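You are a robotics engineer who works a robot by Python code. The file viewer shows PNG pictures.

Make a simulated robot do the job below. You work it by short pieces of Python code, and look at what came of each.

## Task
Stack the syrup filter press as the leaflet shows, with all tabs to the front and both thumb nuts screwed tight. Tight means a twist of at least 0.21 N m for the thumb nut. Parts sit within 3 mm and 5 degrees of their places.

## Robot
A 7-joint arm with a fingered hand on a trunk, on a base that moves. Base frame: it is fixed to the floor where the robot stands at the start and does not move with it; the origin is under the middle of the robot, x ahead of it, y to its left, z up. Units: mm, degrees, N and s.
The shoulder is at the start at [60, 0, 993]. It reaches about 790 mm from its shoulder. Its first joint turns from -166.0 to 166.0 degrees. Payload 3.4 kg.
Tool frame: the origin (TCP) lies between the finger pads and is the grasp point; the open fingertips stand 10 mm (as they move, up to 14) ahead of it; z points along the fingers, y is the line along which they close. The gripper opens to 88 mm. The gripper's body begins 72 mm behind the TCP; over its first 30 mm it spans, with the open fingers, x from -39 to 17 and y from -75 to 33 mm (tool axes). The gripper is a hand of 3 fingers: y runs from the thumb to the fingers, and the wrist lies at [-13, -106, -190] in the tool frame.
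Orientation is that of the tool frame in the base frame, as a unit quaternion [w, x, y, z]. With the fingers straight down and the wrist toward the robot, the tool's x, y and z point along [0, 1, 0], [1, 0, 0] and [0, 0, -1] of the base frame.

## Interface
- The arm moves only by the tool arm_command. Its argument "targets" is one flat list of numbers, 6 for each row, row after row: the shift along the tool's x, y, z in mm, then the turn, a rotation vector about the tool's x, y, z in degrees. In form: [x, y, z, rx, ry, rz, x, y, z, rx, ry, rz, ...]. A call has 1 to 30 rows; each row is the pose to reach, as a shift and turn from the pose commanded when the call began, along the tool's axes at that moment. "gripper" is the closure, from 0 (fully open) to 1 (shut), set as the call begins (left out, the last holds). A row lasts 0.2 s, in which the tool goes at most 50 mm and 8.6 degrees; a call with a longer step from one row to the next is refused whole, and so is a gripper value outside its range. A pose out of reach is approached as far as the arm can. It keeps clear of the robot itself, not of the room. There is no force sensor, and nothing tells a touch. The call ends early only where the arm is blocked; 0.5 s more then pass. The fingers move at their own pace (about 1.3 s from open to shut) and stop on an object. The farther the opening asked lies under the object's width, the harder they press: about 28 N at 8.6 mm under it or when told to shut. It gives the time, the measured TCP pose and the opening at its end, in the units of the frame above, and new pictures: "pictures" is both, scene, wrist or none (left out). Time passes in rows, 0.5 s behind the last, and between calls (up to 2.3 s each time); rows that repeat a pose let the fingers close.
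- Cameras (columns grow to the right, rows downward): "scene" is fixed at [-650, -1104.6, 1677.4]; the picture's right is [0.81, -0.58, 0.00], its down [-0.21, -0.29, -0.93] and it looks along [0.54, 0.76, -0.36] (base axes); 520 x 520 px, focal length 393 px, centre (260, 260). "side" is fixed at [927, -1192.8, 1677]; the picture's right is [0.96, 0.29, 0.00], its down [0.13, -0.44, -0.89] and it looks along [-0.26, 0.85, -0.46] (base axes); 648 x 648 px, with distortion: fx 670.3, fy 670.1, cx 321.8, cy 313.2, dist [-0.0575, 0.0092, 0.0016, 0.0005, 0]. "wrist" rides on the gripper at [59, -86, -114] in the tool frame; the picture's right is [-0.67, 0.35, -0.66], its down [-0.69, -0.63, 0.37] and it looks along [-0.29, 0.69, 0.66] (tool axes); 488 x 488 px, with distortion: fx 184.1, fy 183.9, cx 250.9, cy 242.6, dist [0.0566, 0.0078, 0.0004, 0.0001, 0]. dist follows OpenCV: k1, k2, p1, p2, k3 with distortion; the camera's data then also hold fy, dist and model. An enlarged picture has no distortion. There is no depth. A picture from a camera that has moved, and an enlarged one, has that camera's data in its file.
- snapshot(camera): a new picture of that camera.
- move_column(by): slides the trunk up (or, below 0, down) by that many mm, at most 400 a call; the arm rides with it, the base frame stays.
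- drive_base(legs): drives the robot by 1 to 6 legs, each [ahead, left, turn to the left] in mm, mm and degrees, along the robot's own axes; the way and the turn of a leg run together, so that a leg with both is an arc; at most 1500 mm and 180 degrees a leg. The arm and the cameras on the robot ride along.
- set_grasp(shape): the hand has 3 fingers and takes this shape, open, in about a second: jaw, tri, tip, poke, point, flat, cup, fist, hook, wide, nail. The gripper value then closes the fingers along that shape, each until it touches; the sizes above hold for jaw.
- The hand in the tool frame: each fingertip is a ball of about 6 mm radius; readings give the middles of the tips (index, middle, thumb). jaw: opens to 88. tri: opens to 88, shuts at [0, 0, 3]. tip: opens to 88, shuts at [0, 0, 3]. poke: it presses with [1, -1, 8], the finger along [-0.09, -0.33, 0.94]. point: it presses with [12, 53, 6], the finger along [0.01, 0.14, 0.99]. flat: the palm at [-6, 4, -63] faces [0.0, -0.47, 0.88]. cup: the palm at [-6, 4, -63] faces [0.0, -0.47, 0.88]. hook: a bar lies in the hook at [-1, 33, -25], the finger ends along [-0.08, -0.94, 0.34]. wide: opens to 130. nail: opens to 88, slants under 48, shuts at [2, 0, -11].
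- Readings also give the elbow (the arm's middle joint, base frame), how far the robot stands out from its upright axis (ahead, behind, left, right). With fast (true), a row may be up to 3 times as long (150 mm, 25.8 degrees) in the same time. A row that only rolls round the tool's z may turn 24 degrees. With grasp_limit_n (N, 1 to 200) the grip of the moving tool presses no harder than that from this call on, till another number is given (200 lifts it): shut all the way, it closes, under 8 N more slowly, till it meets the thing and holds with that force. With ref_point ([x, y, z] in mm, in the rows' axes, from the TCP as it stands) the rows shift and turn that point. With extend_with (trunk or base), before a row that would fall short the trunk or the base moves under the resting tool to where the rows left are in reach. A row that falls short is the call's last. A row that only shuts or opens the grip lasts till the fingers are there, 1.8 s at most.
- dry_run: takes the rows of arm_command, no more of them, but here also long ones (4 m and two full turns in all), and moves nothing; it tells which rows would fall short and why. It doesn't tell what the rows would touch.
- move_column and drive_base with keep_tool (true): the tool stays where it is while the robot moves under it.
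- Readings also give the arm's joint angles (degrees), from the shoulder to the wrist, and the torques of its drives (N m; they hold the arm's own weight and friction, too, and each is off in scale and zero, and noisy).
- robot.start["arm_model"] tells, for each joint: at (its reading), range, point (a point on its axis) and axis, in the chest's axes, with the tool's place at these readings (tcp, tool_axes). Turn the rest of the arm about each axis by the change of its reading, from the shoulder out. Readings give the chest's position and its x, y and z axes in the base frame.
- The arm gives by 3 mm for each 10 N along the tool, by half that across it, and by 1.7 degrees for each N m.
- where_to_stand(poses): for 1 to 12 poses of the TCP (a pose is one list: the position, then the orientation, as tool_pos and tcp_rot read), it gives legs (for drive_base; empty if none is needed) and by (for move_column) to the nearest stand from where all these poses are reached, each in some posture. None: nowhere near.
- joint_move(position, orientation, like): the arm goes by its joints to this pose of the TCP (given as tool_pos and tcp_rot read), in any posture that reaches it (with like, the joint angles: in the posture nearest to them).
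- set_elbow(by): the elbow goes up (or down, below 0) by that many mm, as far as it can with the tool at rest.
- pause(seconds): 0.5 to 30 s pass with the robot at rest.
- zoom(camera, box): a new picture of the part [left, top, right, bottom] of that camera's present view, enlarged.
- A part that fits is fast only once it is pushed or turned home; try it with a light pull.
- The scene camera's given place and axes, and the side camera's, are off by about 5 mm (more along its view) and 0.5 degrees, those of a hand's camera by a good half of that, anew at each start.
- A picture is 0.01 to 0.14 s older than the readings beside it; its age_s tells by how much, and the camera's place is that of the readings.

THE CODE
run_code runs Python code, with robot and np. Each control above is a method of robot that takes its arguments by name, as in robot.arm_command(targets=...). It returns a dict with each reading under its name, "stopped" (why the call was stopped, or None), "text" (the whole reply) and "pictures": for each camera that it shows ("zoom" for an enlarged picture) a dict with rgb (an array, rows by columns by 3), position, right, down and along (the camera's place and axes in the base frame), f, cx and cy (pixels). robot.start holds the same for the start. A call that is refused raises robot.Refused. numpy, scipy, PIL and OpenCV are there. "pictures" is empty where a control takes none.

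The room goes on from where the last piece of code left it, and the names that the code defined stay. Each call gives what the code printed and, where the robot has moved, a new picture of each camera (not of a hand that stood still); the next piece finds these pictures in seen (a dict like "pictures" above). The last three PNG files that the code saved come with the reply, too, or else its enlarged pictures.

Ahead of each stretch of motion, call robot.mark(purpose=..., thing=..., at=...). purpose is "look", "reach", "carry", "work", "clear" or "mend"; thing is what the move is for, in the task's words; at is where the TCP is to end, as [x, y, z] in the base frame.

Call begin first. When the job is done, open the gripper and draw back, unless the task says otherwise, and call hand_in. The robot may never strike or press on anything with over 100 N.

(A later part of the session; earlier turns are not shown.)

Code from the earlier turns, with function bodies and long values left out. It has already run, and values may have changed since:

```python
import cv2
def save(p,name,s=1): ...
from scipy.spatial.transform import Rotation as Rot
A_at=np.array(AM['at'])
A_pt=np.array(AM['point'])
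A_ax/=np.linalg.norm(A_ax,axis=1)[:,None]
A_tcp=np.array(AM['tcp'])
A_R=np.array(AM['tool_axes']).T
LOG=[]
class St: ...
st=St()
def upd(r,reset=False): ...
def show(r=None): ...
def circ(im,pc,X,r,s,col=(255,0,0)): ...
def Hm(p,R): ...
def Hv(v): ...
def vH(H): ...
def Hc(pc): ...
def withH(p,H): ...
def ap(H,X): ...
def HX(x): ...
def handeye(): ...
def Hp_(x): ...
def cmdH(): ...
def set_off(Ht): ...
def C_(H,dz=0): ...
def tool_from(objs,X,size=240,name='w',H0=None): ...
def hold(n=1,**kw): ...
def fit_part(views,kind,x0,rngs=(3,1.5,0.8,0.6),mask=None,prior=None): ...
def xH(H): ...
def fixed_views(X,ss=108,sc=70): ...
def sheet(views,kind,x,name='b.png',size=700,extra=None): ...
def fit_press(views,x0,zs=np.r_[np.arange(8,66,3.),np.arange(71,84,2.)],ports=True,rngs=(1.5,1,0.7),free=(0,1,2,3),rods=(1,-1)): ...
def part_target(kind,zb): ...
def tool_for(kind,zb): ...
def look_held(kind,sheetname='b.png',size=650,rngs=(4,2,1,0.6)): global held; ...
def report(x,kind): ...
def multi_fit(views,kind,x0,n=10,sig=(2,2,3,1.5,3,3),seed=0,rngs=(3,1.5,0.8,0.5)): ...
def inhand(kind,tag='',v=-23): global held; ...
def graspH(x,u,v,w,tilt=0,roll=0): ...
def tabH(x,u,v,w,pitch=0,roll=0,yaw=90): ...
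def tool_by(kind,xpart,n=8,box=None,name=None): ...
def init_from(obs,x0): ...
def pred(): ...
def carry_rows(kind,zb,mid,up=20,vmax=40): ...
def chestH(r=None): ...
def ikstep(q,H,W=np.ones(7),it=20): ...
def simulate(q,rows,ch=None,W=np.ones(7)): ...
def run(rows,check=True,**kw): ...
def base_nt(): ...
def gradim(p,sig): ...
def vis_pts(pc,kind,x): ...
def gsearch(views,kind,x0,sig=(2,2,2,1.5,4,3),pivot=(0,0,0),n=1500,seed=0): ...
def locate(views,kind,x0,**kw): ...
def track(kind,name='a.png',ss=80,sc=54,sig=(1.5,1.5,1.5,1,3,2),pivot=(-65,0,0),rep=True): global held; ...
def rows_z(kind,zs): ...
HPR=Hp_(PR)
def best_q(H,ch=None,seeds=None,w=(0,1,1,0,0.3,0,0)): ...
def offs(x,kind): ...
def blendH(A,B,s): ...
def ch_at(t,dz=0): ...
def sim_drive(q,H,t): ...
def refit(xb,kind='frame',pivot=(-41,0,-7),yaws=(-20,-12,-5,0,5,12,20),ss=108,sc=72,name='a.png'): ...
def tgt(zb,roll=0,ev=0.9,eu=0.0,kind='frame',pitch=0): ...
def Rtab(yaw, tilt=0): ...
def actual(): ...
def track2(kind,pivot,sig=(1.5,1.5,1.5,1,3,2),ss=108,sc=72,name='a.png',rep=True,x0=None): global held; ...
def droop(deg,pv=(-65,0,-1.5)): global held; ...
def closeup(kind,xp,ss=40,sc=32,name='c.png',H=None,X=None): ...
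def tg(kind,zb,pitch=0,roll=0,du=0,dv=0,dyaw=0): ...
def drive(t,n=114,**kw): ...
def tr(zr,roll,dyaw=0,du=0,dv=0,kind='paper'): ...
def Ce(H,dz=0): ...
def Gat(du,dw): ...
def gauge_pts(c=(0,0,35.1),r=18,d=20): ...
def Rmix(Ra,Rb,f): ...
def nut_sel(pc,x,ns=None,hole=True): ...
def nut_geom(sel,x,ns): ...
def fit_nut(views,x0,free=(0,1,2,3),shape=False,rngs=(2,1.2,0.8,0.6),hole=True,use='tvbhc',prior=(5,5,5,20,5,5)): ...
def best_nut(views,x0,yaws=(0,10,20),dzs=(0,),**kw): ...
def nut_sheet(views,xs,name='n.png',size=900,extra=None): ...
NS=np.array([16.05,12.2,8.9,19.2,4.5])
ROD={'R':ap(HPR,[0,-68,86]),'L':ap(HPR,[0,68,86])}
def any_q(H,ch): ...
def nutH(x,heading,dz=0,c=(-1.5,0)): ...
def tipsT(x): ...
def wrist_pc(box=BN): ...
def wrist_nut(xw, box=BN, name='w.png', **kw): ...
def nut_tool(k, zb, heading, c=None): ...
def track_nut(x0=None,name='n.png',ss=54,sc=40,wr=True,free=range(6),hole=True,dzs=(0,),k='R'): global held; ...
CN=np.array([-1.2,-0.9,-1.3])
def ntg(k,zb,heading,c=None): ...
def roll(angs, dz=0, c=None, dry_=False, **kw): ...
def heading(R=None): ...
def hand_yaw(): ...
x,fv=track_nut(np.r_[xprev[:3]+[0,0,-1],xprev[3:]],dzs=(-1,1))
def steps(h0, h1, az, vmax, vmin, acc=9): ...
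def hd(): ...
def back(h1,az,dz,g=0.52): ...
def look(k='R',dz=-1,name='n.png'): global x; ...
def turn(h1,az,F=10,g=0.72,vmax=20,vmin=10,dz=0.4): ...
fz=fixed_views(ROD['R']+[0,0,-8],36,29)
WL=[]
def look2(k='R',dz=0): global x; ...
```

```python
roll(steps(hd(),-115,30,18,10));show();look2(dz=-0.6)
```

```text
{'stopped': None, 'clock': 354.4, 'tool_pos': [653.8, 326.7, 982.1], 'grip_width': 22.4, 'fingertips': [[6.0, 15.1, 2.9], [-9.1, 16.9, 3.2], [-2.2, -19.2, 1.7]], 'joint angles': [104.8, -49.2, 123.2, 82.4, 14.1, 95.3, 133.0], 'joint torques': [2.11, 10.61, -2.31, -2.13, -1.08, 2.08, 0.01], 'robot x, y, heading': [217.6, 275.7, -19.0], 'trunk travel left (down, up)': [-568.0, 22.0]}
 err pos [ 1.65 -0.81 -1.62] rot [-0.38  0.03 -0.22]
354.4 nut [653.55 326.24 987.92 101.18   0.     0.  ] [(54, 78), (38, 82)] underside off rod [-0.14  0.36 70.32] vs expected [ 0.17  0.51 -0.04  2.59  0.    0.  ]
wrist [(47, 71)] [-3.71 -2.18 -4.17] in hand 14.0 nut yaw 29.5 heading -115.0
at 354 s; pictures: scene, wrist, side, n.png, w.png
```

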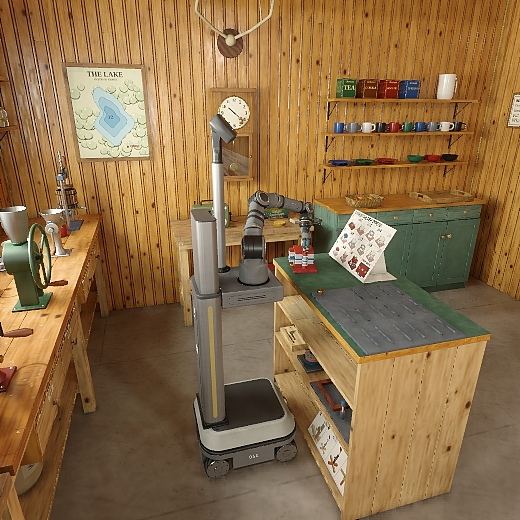

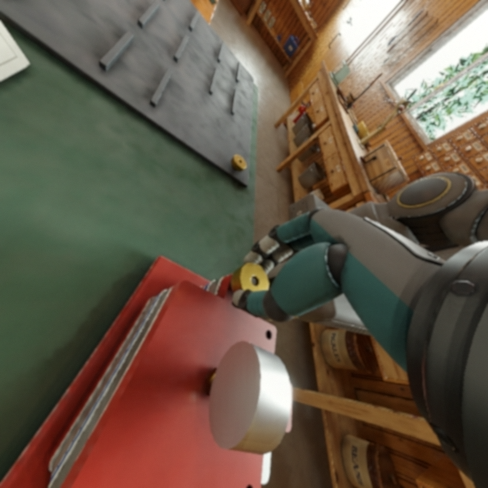

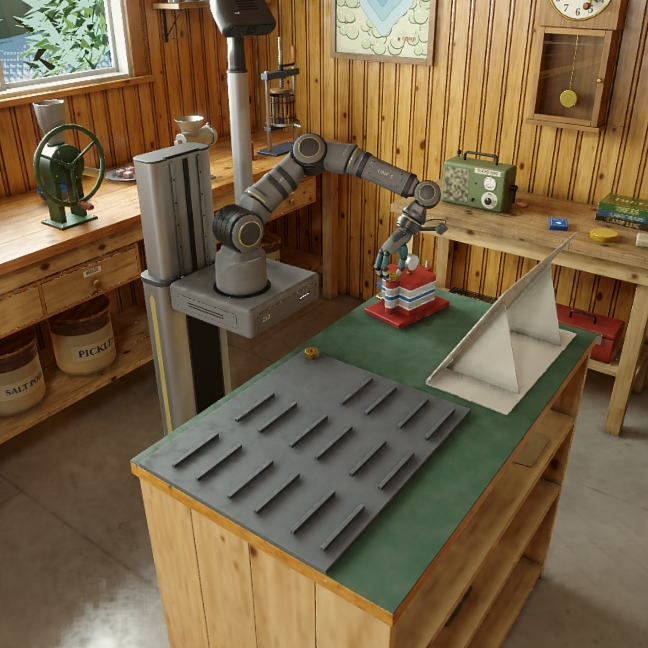

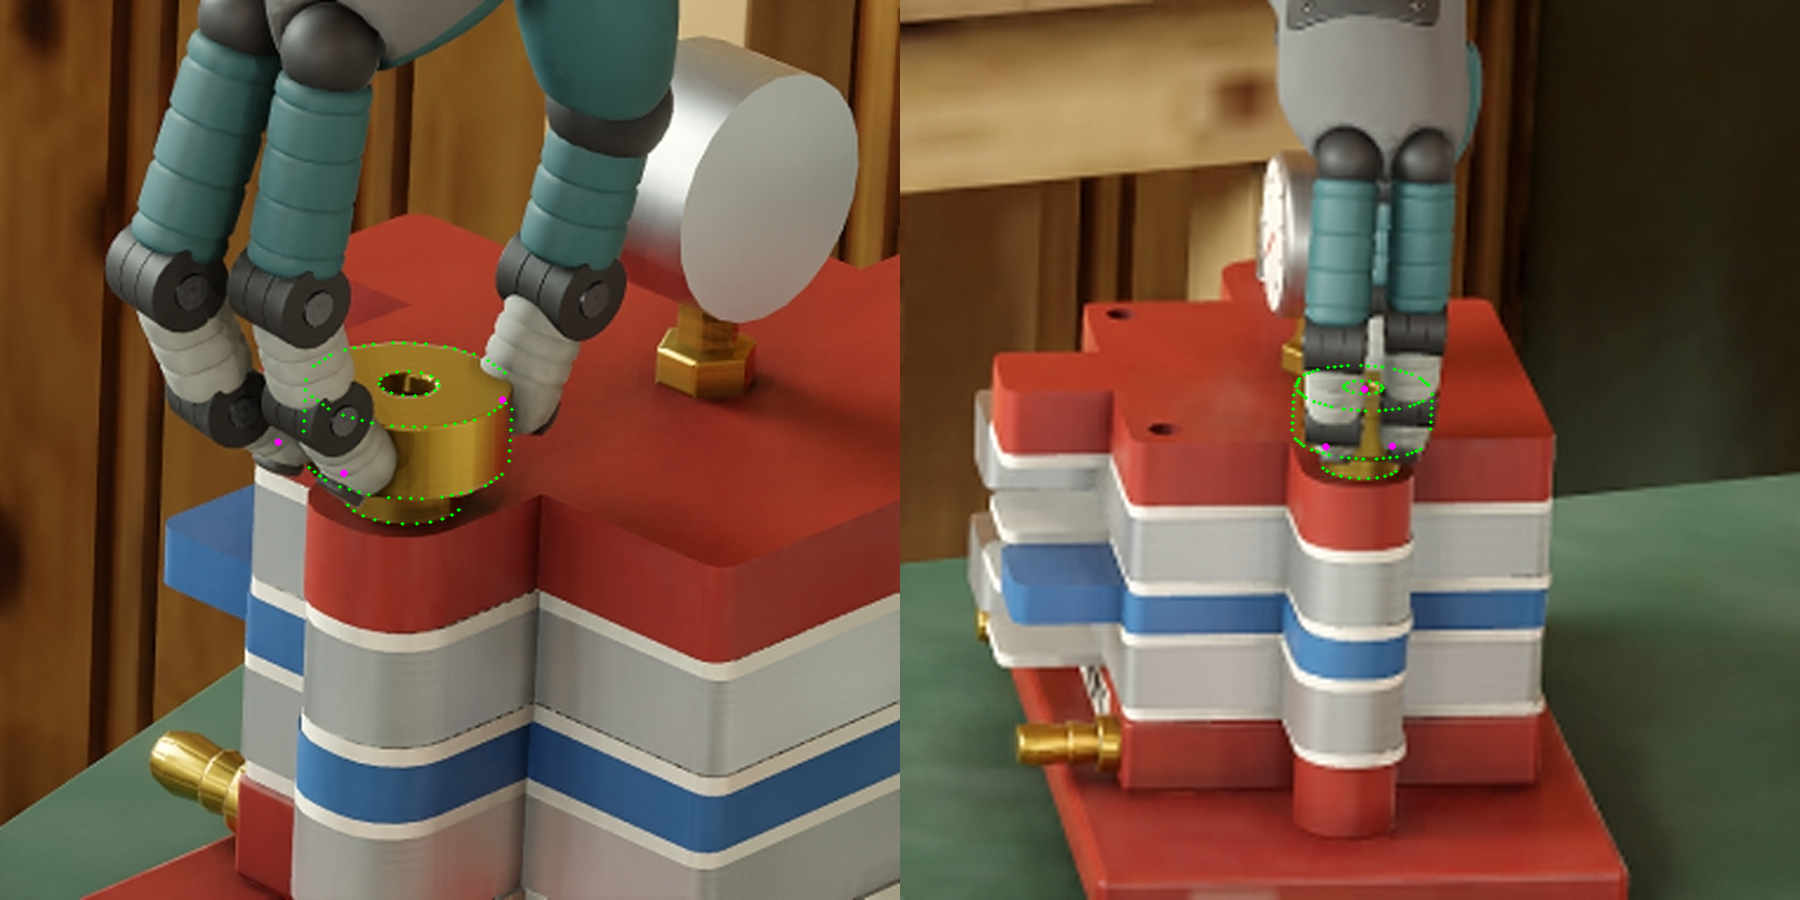

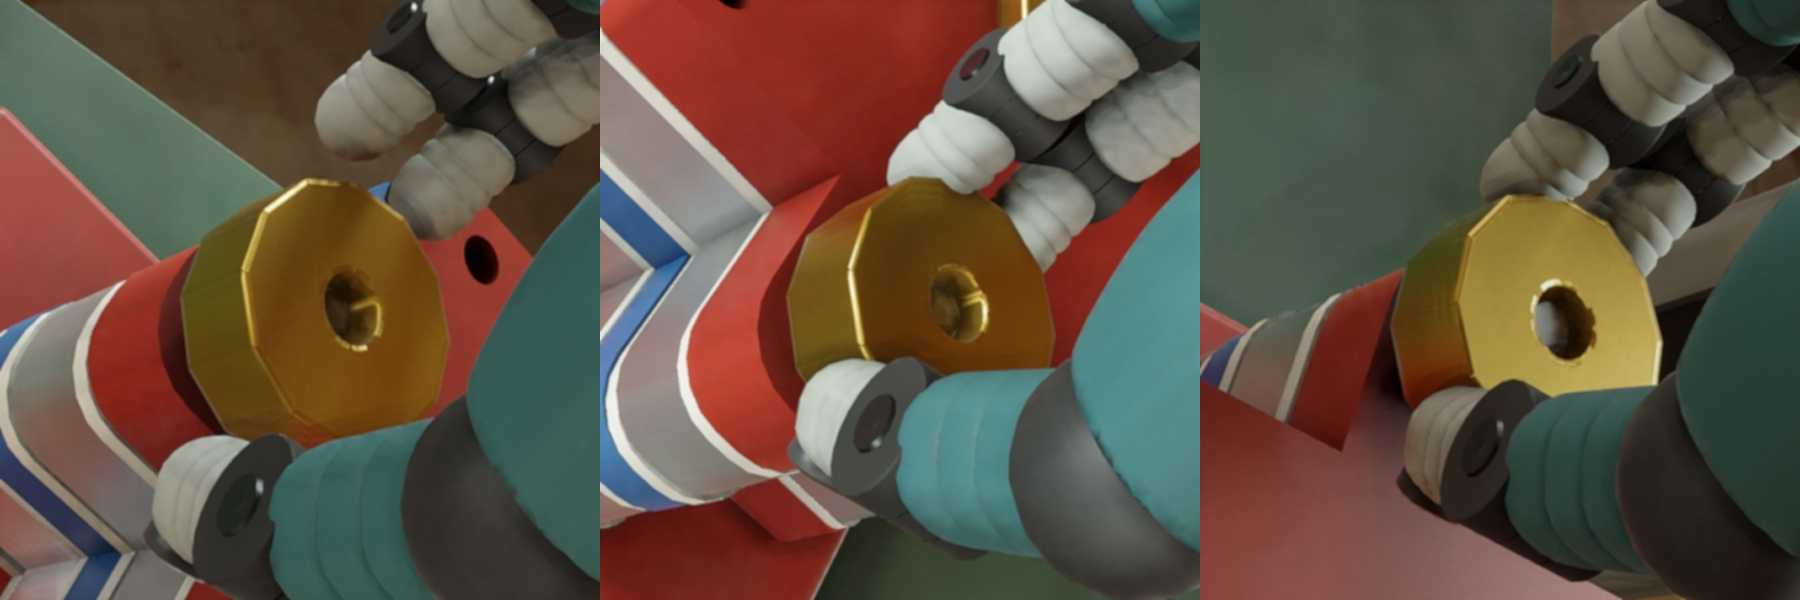

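```python
back(165,30,0.8);show();look2()
```

```text
{'stopped': None, 'clock': 359.3, 'tool_pos': [650.1, 328.4, 983.6], 'grip_width': 42.6, 'fingertips': [[5.9, 26.9, 3.5], [-9.4, 26.0, 3.9], [0.6, -28.3, 3.5]], 'joint angles': [23.7, 81.5, 94.8, 81.7, -45.5, 104.2, -99.7], 'joint torques': [0.41, -11.8, 4.22, -1.4, 0.42, 0.3, -0.08], 'robot x, y, heading': [217.6, 275.8, -19.0], 'trunk travel left (down, up)': [-568.0, 22.0]}
 err pos [-0.41 -0.11  0.69] rot [0.04 0.41 0.14]
359.3 nut [653.37 325.54 988.2   89.41   0.     0.  ] [(63, 82), (38, 82)] underside off rod [ 0.09 -0.34 70.61] vs expected [ -0.01  -0.2    0.29 -11.77   0.     0.  ]
wrist [(51, 71)] [-2.51 -1.01 -3.03] in hand 2.1 nut yaw 27.9 heading 165.0
at 359 s; pictures: scene, wrist, side, n.png, w.png
```

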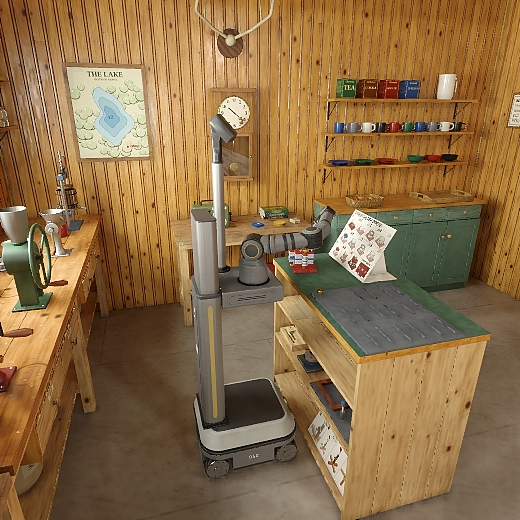

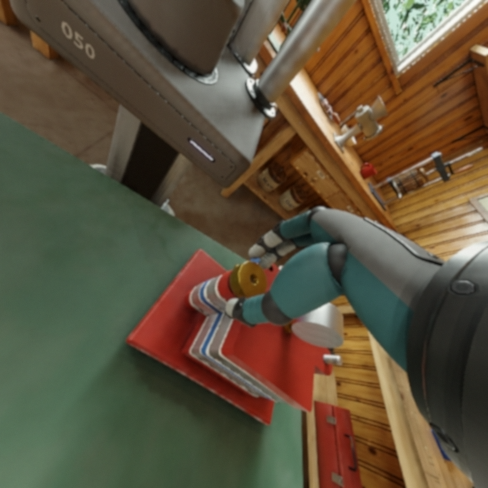

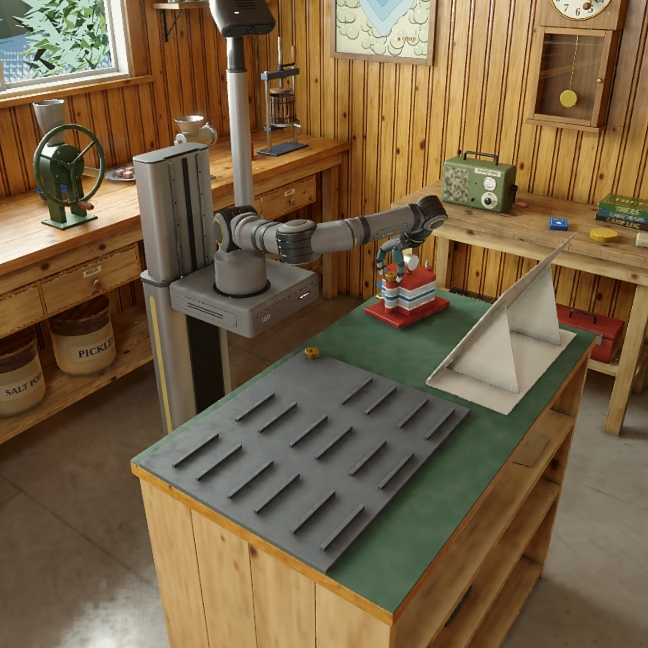

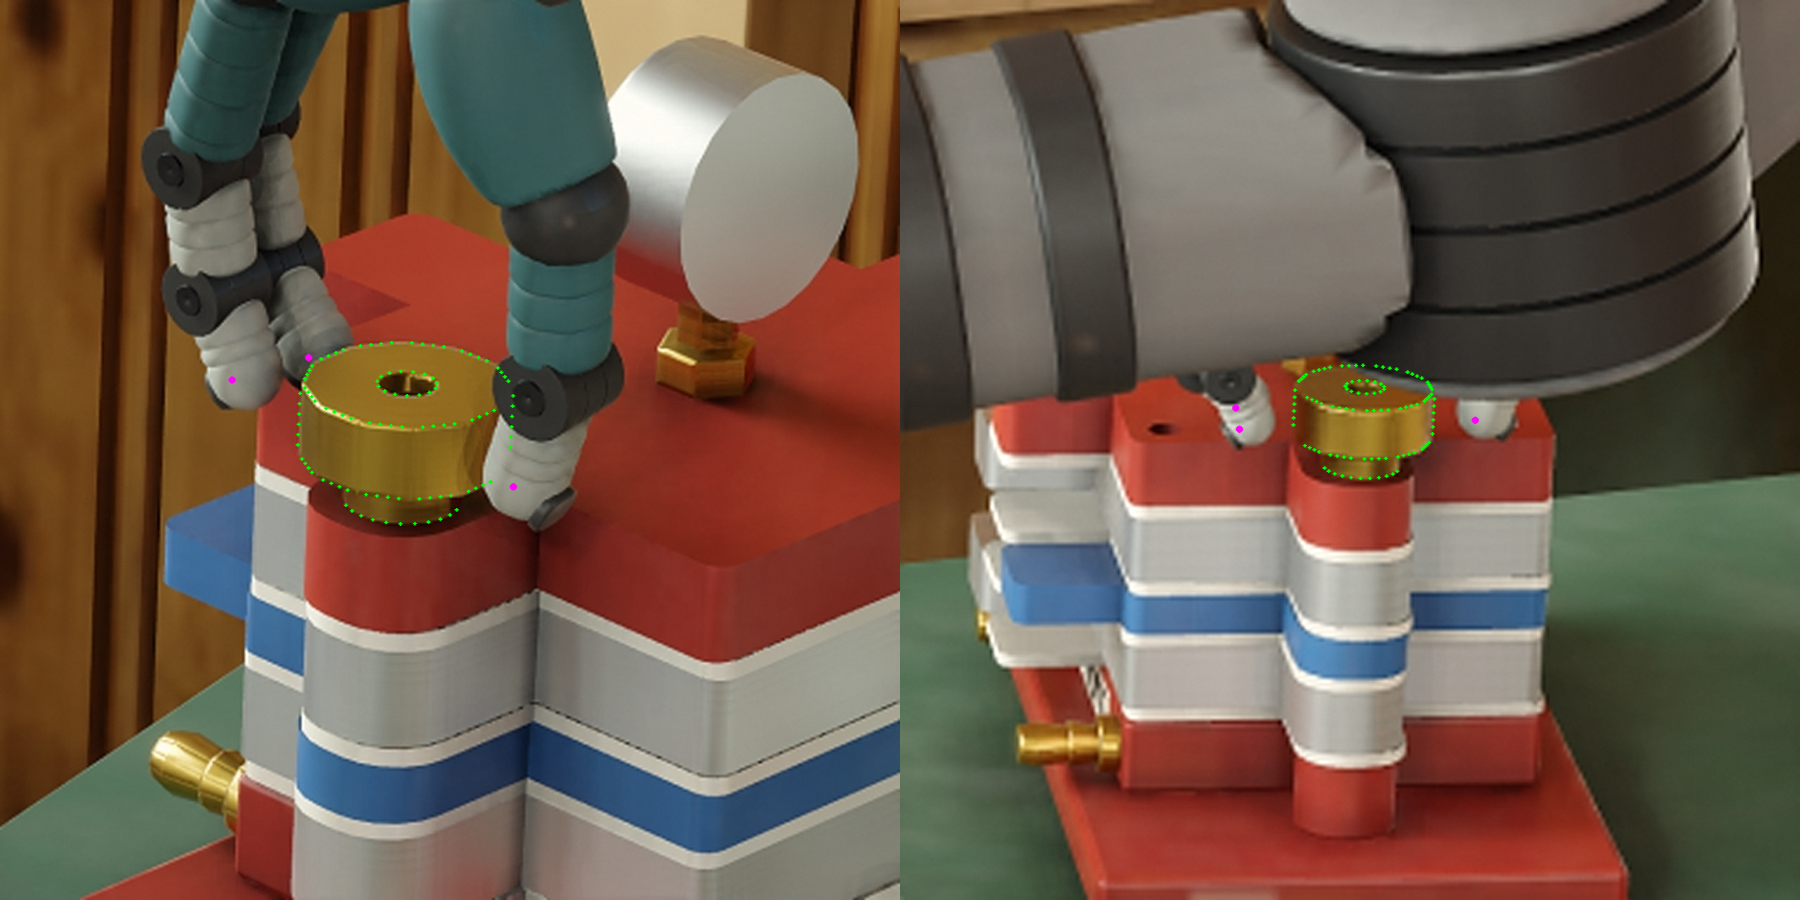

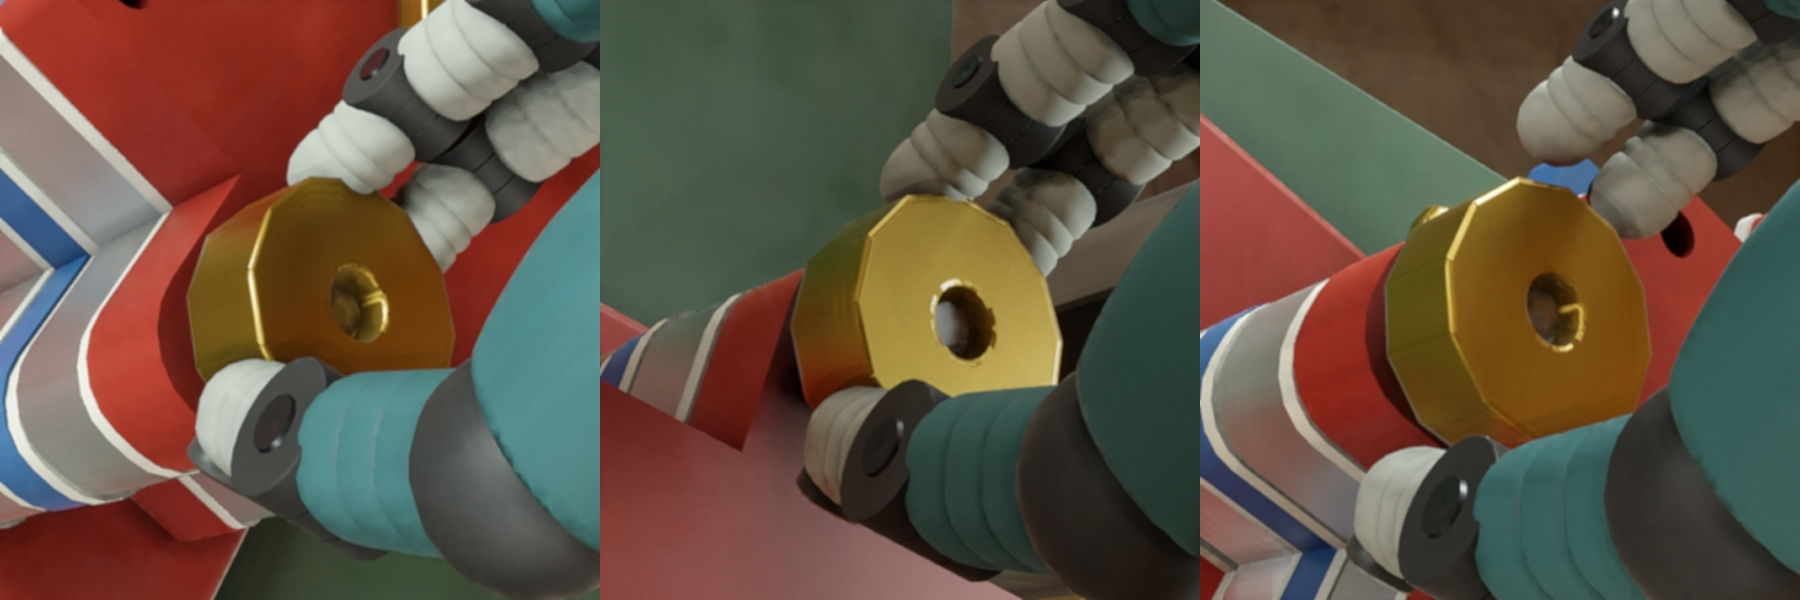

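```python
def roll(angs,dz=0,c=None,dxy=(0,0),**kw):
    c=np.r_[CN[:2],0] if c is None else np.r_[c[:2],0]
    t=[];rows=[];s=np.array([dxy[0],dxy[1],dz],float)
    for a in angs:
        t+=[float(v) for v in s]+[0.,0.,float(a)];Rz=Rot.from_euler('z',a,degrees=True).as_matrix()
        rows.append((st.cp+st.cR@(c-Rz@c+s),st.cR@Rz))
    tx=robot.dry_run(targets=t)['text']
    if 'every row is in reach' not in tx: raise RuntimeError(tx)
    r=robot.arm_command(targets=t,ref_point=[float(v) for v in c],**kw)
    st.cp,st.cR=rows[-1];upd(r)
    if r['stopped'] or 'out of reach' in r['text']: print(r['text']);upd(r,True)
    return r
CN=np.array([-1.7,-1.0,-3.5])
roll([0,8,20,34,48,61,70],dz=0.2,dxy=(-0.6,0),gripper=0.85,grasp_limit_n=200);show();look2(dz=-0.2)
```

```text
{'stopped': None, 'clock': 361.9, 'tool_pos': [646.3, 330.9, 983.7], 'grip_width': 20.0, 'fingertips': [[7.1, 13.5, 1.5], [-8.9, 18.4, 3.5], [0.4, -17.0, 2.2]], 'joint angles': [51.8, 69.8, 93.7, 113.9, -46.1, 55.2, -41.4], 'joint torques': [1.87, -7.95, 5.77, -6.43, -1.38, -3.56, -0.45], 'robot x, y, heading': [217.4, 275.8, -19.0], 'trunk travel left (down, up)': [-568.0, 22.0]}
 err pos [-4.93 -0.33  0.98] rot [ 0.09  0.76 -0.02]
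361.9 nut [653.57 325.88 987.64  98.16   0.     0.  ] [(57, 78), (42, 82)] underside off rod [ 0.07  0.06 70.04] vs expected [ 0.19  0.15 -0.37  8.75  0.    0.  ]
wrist [(39, 67)] [-5.34 -0.83 -4.18] in hand 23.9 nut yaw 9.6 heading 95.0
at 362 s; pictures: scene, wrist, side, n.png, w.png
```

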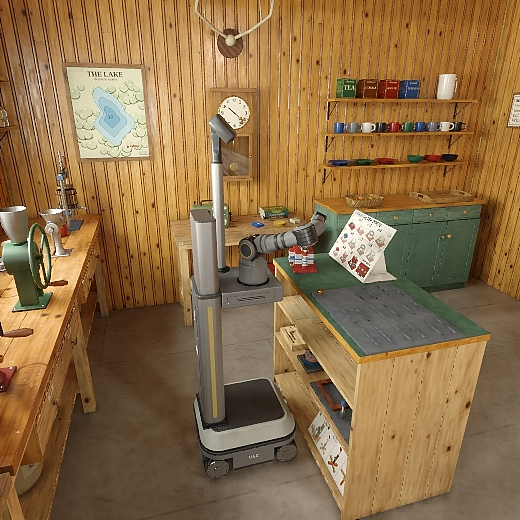

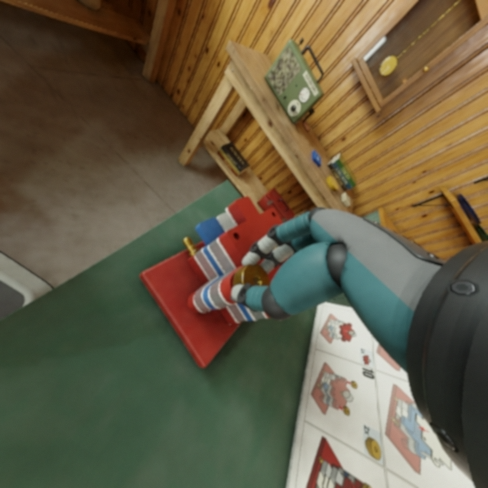

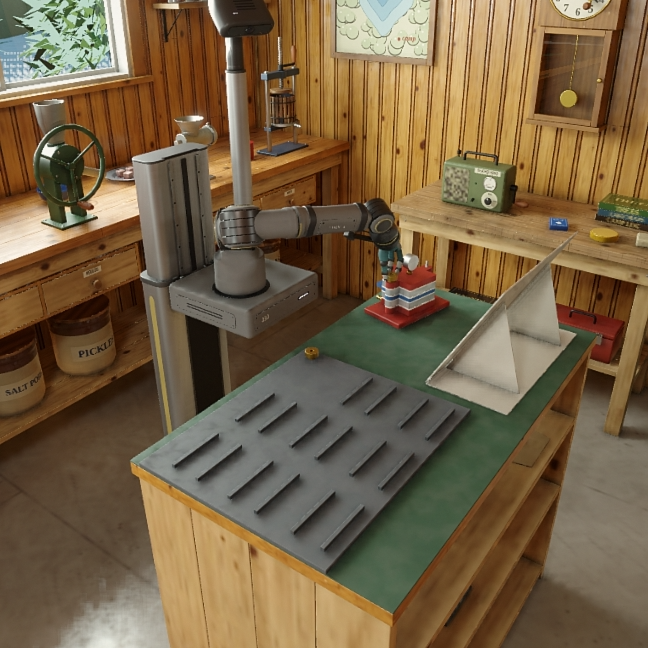

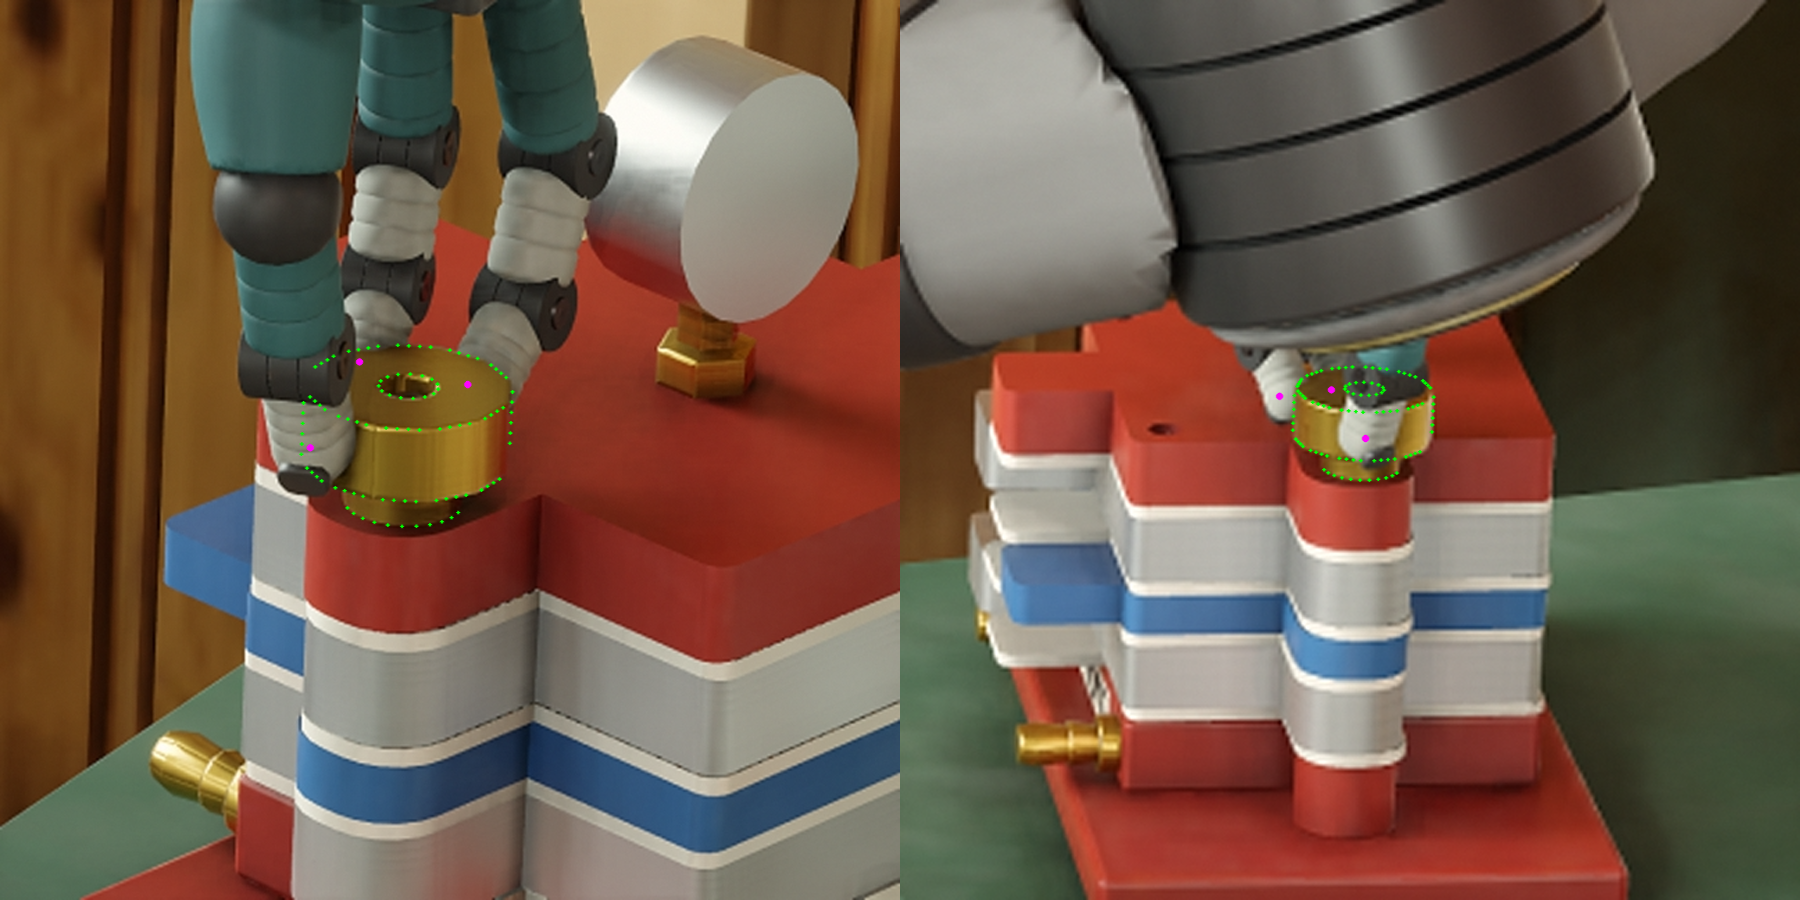

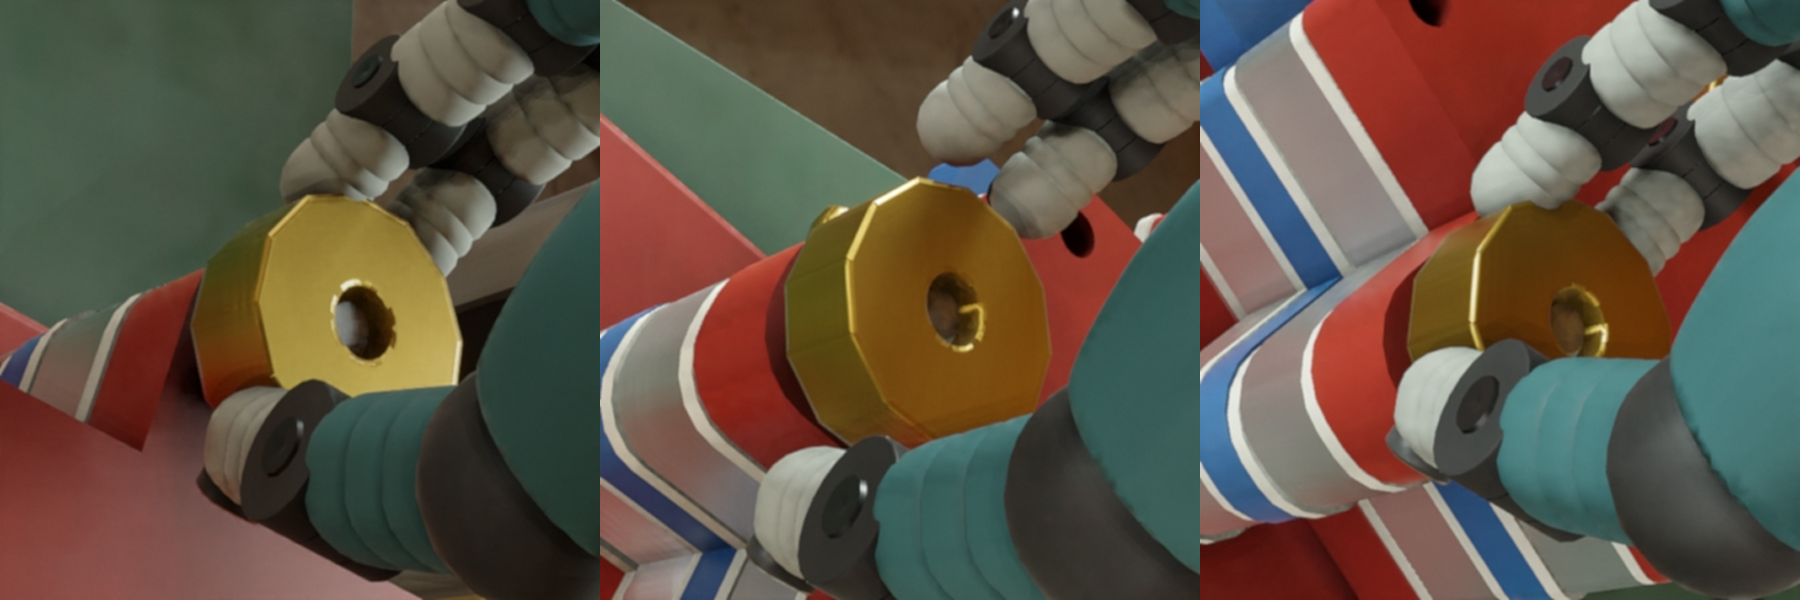

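```python
def links(q):
    R=np.eye(3);t=np.zeros(3);P=[];AX=[];Rs=[]
    for i in range(7):
        P.append(R@A_pt[i]+t);AX.append(R@A_ax[i])
        Ri=Rot.from_rotvec(A_ax[i]*np.radians(q[i]-A_at[i])).as_matrix()
        t=t+R@(A_pt[i]-Ri@A_pt[i]);R=R@Ri;Rs.append(R)
    return np.array(P)/1000,np.array(AX),Rs,(R@A_tcp+t)/1000,R@A_R
def regr(q,i):
    P,AX,Rs,p,R=links(q);g=np.array([0,0,1.]);w=np.cross(g,AX[i])
    return np.r_[1,np.concatenate([w@Rs[k] for k in range(i,7)])]
L=[r for r in LOG if 'joint torques' in r];print(len(L))
Q=np.array([r['joint angles'] for r in L]);TQ=np.array([r['joint torques'] for r in L]);GW=np.array([r['grip_width'] for r in L])
free_=np.array([(36<g<95) or g>112 for g in GW]);print(free_.sum())
GP=[];SG=[]
for i in range(7):
    A=np.array([regr(q,i) for q in Q[free_]]);b=TQ[free_,i];w=np.ones(len(b))
    for it in range(8):
        c=np.linalg.solve((A*w[:,None]).T@A+0.003*np.eye(A.shape[1]),(A*w[:,None]).T@b);e=b-A@c;s=1.48*np.median(abs(e));w=1/(1+(e/(2.5*s))**2)
    GP.append(c);SG.append(s)
SG=np.array(SG);print(SG.round(3))
def wrench(r,pc=(-2,-1,2.5),sT=0.08,verbose=True):
    q=r['joint angles'];P,AX,Rs,p,R=links(q);d=np.array(r['joint torques'])-[regr(q,i)@GP[i] for i in range(7)]
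    c=p+R@np.array(pc)/1000;J=-np.c_[np.cross(AX,c-P)@R,AX@R]     # drive torque per wrench ON the hand, tool axes
    s=np.hypot(SG*1.1,0.04*abs(d));Am=np.vstack([J/s[:,None],np.diag([1/30,1/30,1/30,1/sT,1/sT,1/2])]);b=np.r_[d/s,np.zeros(6)]
    W=np.linalg.lstsq(Am,b,rcond=None)[0];sd=np.sqrt(np.diag(np.linalg.inv(Am.T@Am)))
    if verbose: print(r['clock'],'w',r['grip_width'],'F',W[:3].round(1),'T',W[3:].round(2),'sd Tz',sd[5].round(2),'res',((J@W-d)/s).round(1))
    return W
for r in L[-19:-1]: wrench(r)
wrench(L[-1],(-5.3,-0.8,2.5))
```

```text
188
65
[0.17 0.39 0.07 0.17 0.03 0.08 0.03]
300.4 w 23.4 F [-0.1  0.1 -0.2] T [ 0.06 -0.04  0.08] sd Tz 0.05 res [ 1.6 -1.6  0.5  2.3 -0.2 -0.9 -0. ]
302.2 w 23.4 F [-0.3  0.1  0.2] T [ 0.06  0.03 -0.03] sd Tz 0.05 res [ 0.  -1.2  0.2  0.9 -0.3 -0.2  0.2]
303.4 w 23.4 F [-0.1  0.5  0.1] T [0.02 0.04 0.05] sd Tz 0.05 res [-1.  -1.5 -0.3 -0.3 -0.   0.2  0.1]
304.3 w 23.4 F [-0.5  0.   0.5] T [0.04 0.07 0.04] sd Tz 0.05 res [-1.2 -0.5 -0.1 -0.5 -0.2  0.4  0.3]
305.2 w 23.4 F [-0.4  0.1 -0.1] T [ 0.03  0.06 -0.04] sd Tz 0.05 res [-1.3 -1.2 -0.2 -0.5 -0.1  0.3  0.2]
305.9 w 23.9 F [-0.4  0.7 -1.4] T [-0.02  0.02  0.03] sd Tz 0.05 res [-1.2 -2.1 -0.8 -1.   0.3  0.2 -0.1]
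308.0 w 24.1 F [ 3.3  0.3 -1.4] T [-0.05  0.06 -0.01] sd Tz 0.06 res [-0.3 -0.2 -0.7 -0.4  1.1  0.3 -0.8]
311.5 w 23.7 F [-1.4 -2.3 -0.6] T [ 0.1  -0.08 -0.09] sd Tz 0.05 res [-1.3 -1.8 -1.7  1.   1.  -0.2 -0.7]
316.3 w 42.1 F [ 0.2 -0.2  0.2] T [-0.01 -0.01  0.02] sd Tz 0.05 res [ 0.2 -2.1 -0.4  0.   0.2 -0.3 -0.1]
321.7 w 24.6 F [-0.8 -2.6 -0.2] T [-0.01 -0.1  -0.05] sd Tz 0.04 res [ 1.9 -2.6  0.1 -2.   0.3  1.  -0.4]
327.1 w 41.4 F [ 0.3 -0.2  0.3] T [ 0.   -0.05  0.05] sd Tz 0.05 res [ 1.2 -1.4 -0.1  1.1  0.2 -0.7 -0.2]
332.4 w 25.0 F [-1.1 -4.4  0.2] T [ 0.06 -0.13 -0.01] sd Tz 0.05 res [ 1.2 -0.6 -0.5 -0.4  0.8  0.4 -0.6]
337.5 w 42.3 F [ 0.2 -0.1 -0.4] T [ 0.03 -0.03  0.07] sd Tz 0.05 res [ 1.   0.9  0.4  1.4 -0.2 -0.4  0. ]
342.9 w 26.9 F [-1.6 -4.3 -1.9] T [ 0.12 -0.08 -0.11] sd Tz 0.05 res [-2.2 -1.6 -2.1  2.1  1.3 -0.5 -0.8]
348.4 w 41.8 F [0.  0.3 0. ] T [-0.   -0.06  0.09] sd Tz 0.05 res [ 1.2  0.6  0.2  1.   0.  -0.5 -0.1]
350.9 w 22.7 F [ 6.  -1.5 -0.7] T [ 0.04  0.08 -0.05] sd Tz 0.06 res [-1.9  1.7 -0.3 -2.6  0.3  1.6  0. ]
354.4 w 22.4 F [ 2.7 -7.3  0.7] T [ 0.04  0.05 -0.09] sd Tz 0.05 res [-2.5  0.2 -0.9  2.1  0.2 -1.1  0. ]
359.3 w 42.6 F [ 0.1  0.  -0.9] T [-0.04 -0.06  0.13] sd Tz 0.05 res [ 1.   1.3  0.1  0.3  0.1 -0.3 -0.2]
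361.9 w 20.0 F [14.1 -4.9 -0.7] T [ 0.05  0.09 -0.06] sd Tz 0.06 res [-2.3  1.1 -0.1 -3.4  0.1  2.8  0.3]
at 362 s; pictures: none, as the robot has not moved
```

```python
CN=np.array([-1.0,-1.0,-3.5])
roll([0,-9,-26,-46,-60,-66],dz=0.0,dxy=(-0.7,0),gripper=0.56);show();look2();wrench(st.r)
```

```text
{'stopped': None, 'clock': 364.4, 'tool_pos': [651.6, 328.4, 983.2], 'grip_width': 39.4, 'fingertips': [[6.2, 25.1, 3.6], [-10.8, 25.6, 2.7], [-0.2, -27.1, 2.0]], 'joint angles': [25.2, 79.1, 93.0, 82.8, -42.7, 100.7, -97.7], 'joint torques': [0.53, -11.16, 4.56, -1.33, 0.46, 0.28, -0.05], 'robot x, y, heading': [217.5, 275.8, -19.0], 'trunk travel left (down, up)': [-568.0, 22.0]}
 err pos [ 0.37 -1.28  0.48] rot [ 0.24  0.25 -0.07]
364.4 nut [653.32 325.64 987.86  98.32   0.     0.  ] [(56, 78), (55, 82)] underside off rod [-0.01 -0.28 70.26] vs expected [-0.06 -0.1   0.22  0.16  0.    0.  ]
wrist [(56, 71)] [-0.94 -1.53 -4.12] in hand 12.5 nut yaw 4.1 heading 161.0
364.4 w 39.4 F [ 0.  -0.1 -0. ] T [-0.1  -0.05  0.1 ] sd Tz 0.05 res [ 0.5 -0.4 -0.5 -1.2  0.5 -0.2 -0.4]
at 364 s; pictures: scene, wrist, side, n.png, w.png
```

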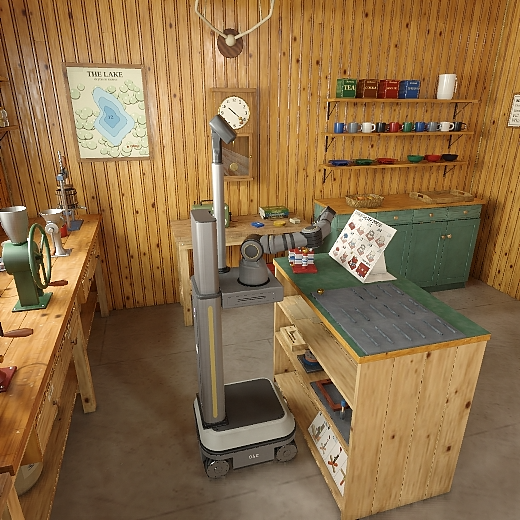

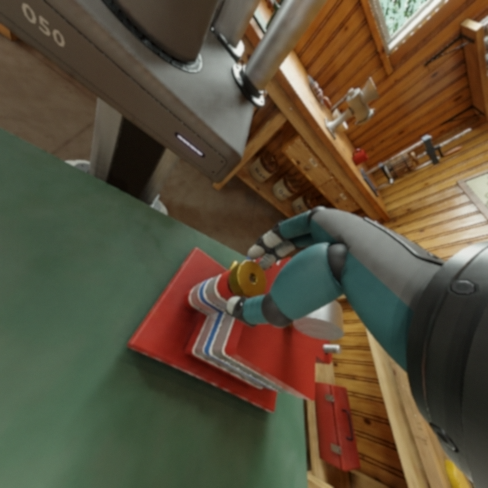

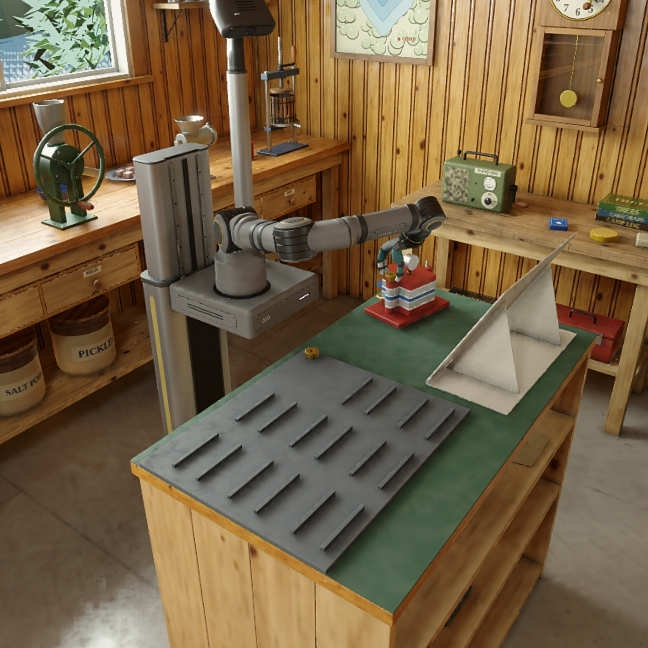

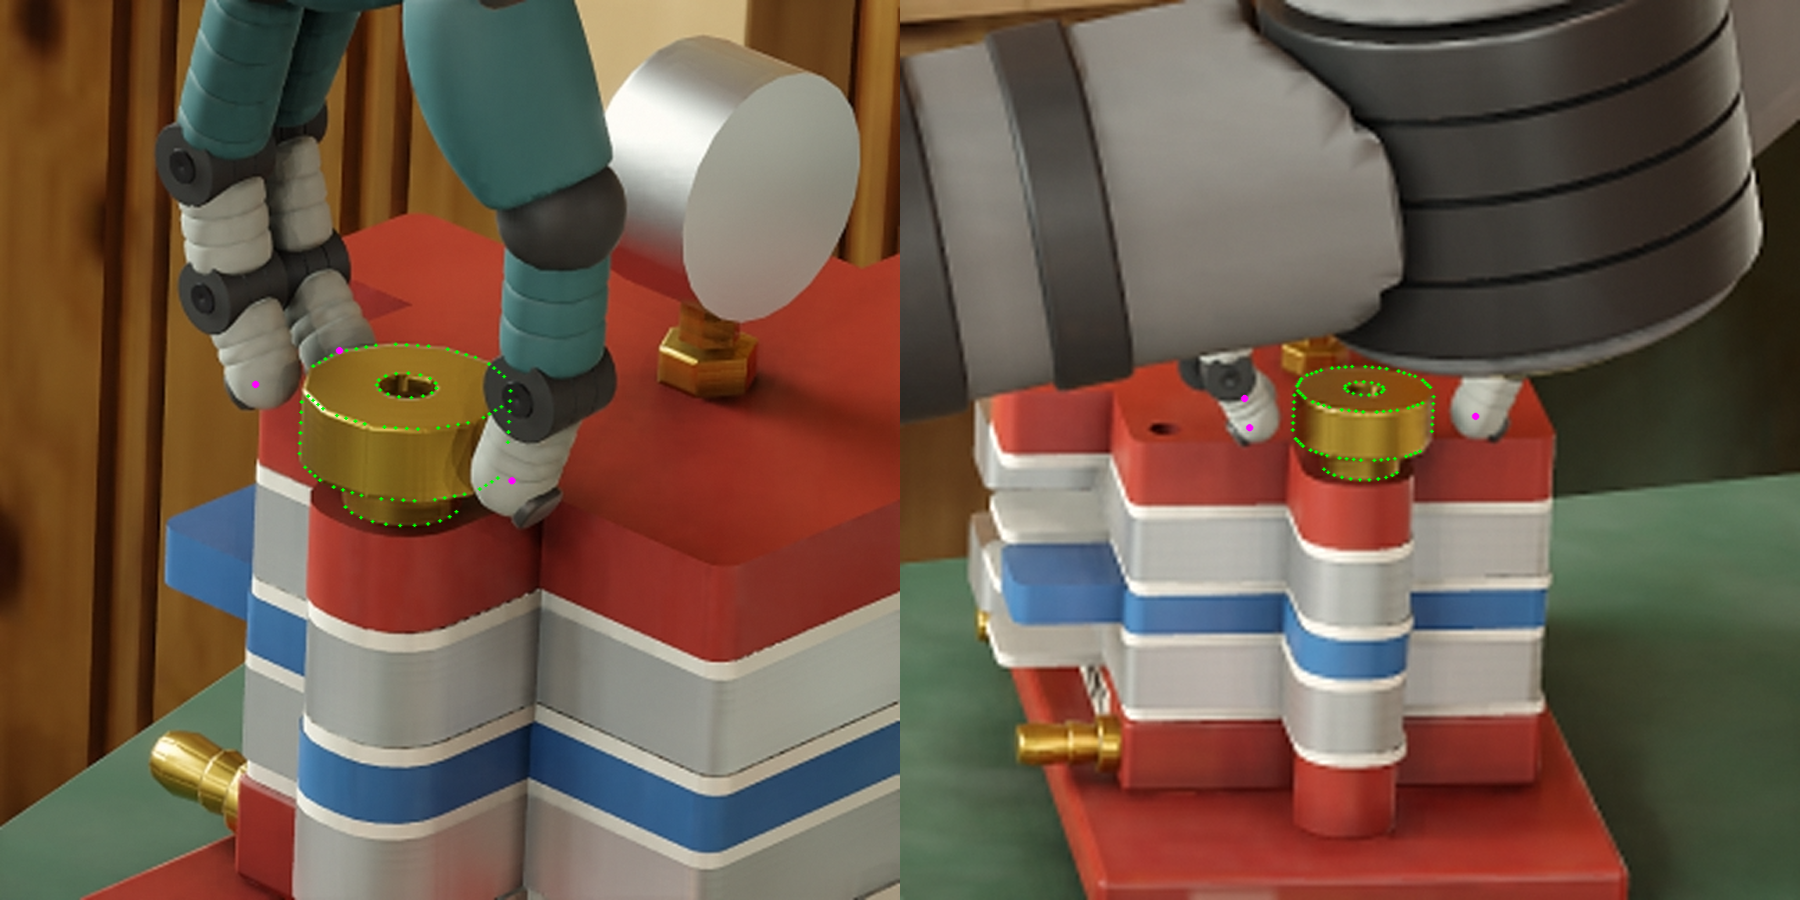

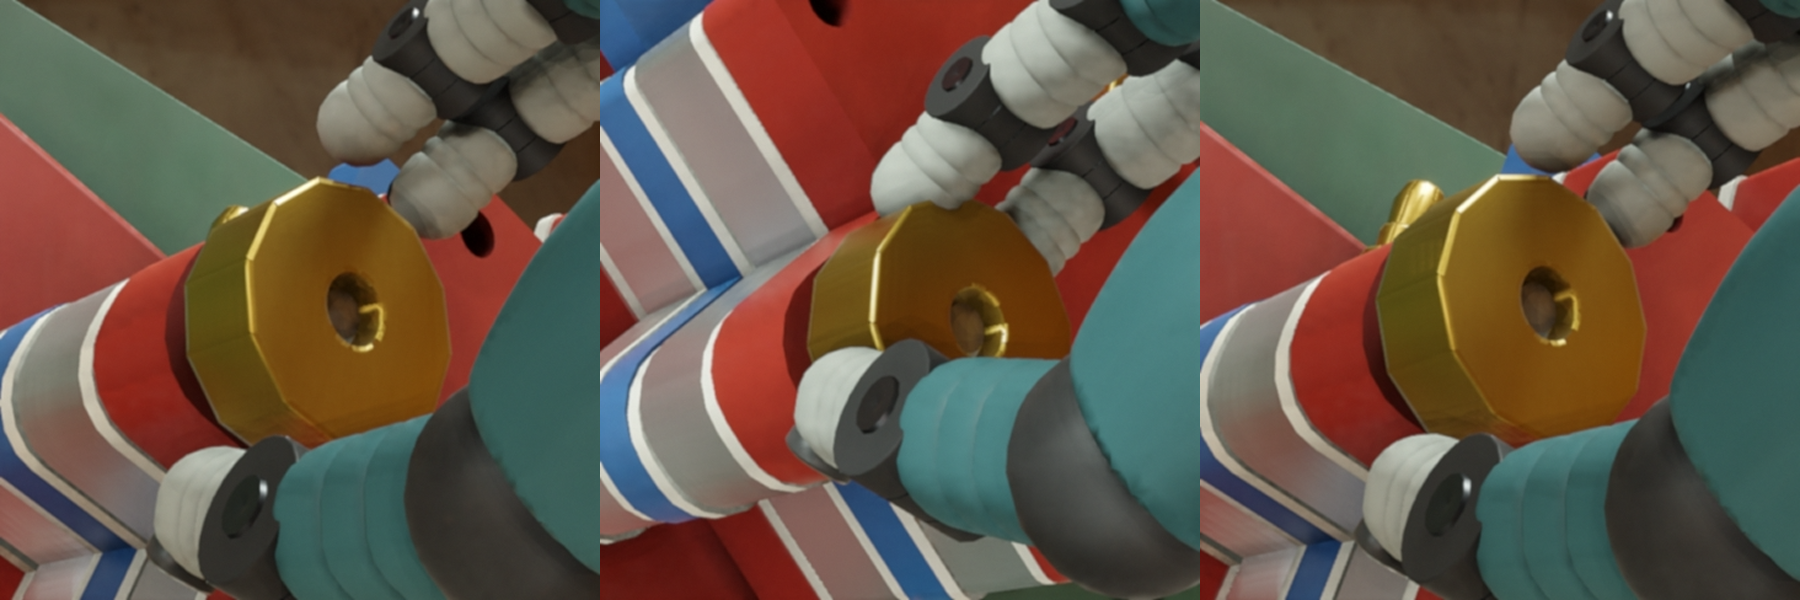

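```python
roll([0,7,18,30,40],dz=0.0,gripper=0.82,grasp_limit_n=200);show();look2(dz=-0.1);wrench(st.r)
```

```text
{'stopped': None, 'clock': 366.7, 'tool_pos': [650.7, 329.8, 984.6], 'grip_width': 18.6, 'fingertips': [[5.3, 13.1, 3.9], [-9.9, 15.5, 2.8], [3.2, -14.0, 2.0]], 'joint angles': [41.8, 77.0, 94.5, 100.7, -43.2, 74.6, -65.3], 'joint torques': [1.32, -9.74, 4.12, -2.73, -0.55, -1.26, -0.27], 'robot x, y, heading': [217.6, 275.8, -19.0], 'trunk travel left (down, up)': [-568.0, 22.0]}
 err pos [-0.75 -0.82  1.88] rot [-0.03  0.34  0.05]
366.7 nut [653.37 325.62 987.56 101.38   0.     0.  ] [(50, 78), (24, 82)] underside off rod [ 0.04 -0.27 69.97] vs expected [-0.01 -0.11 -0.19  3.05  0.    0.  ]
wrist [(36, 75)] [-1.79 -2.34 -3.07] in hand 7.1 nut yaw 18.8 heading 121.0
366.7 w 18.6 F [ 5.6  0.6 -3.6] T [-0.02  0.1  -0.02] sd Tz 0.06 res [-1.9  2.3 -0.1 -2.9  0.2  1.5  0.1]
at 367 s; pictures: scene, wrist, side, n.png, w.png
```

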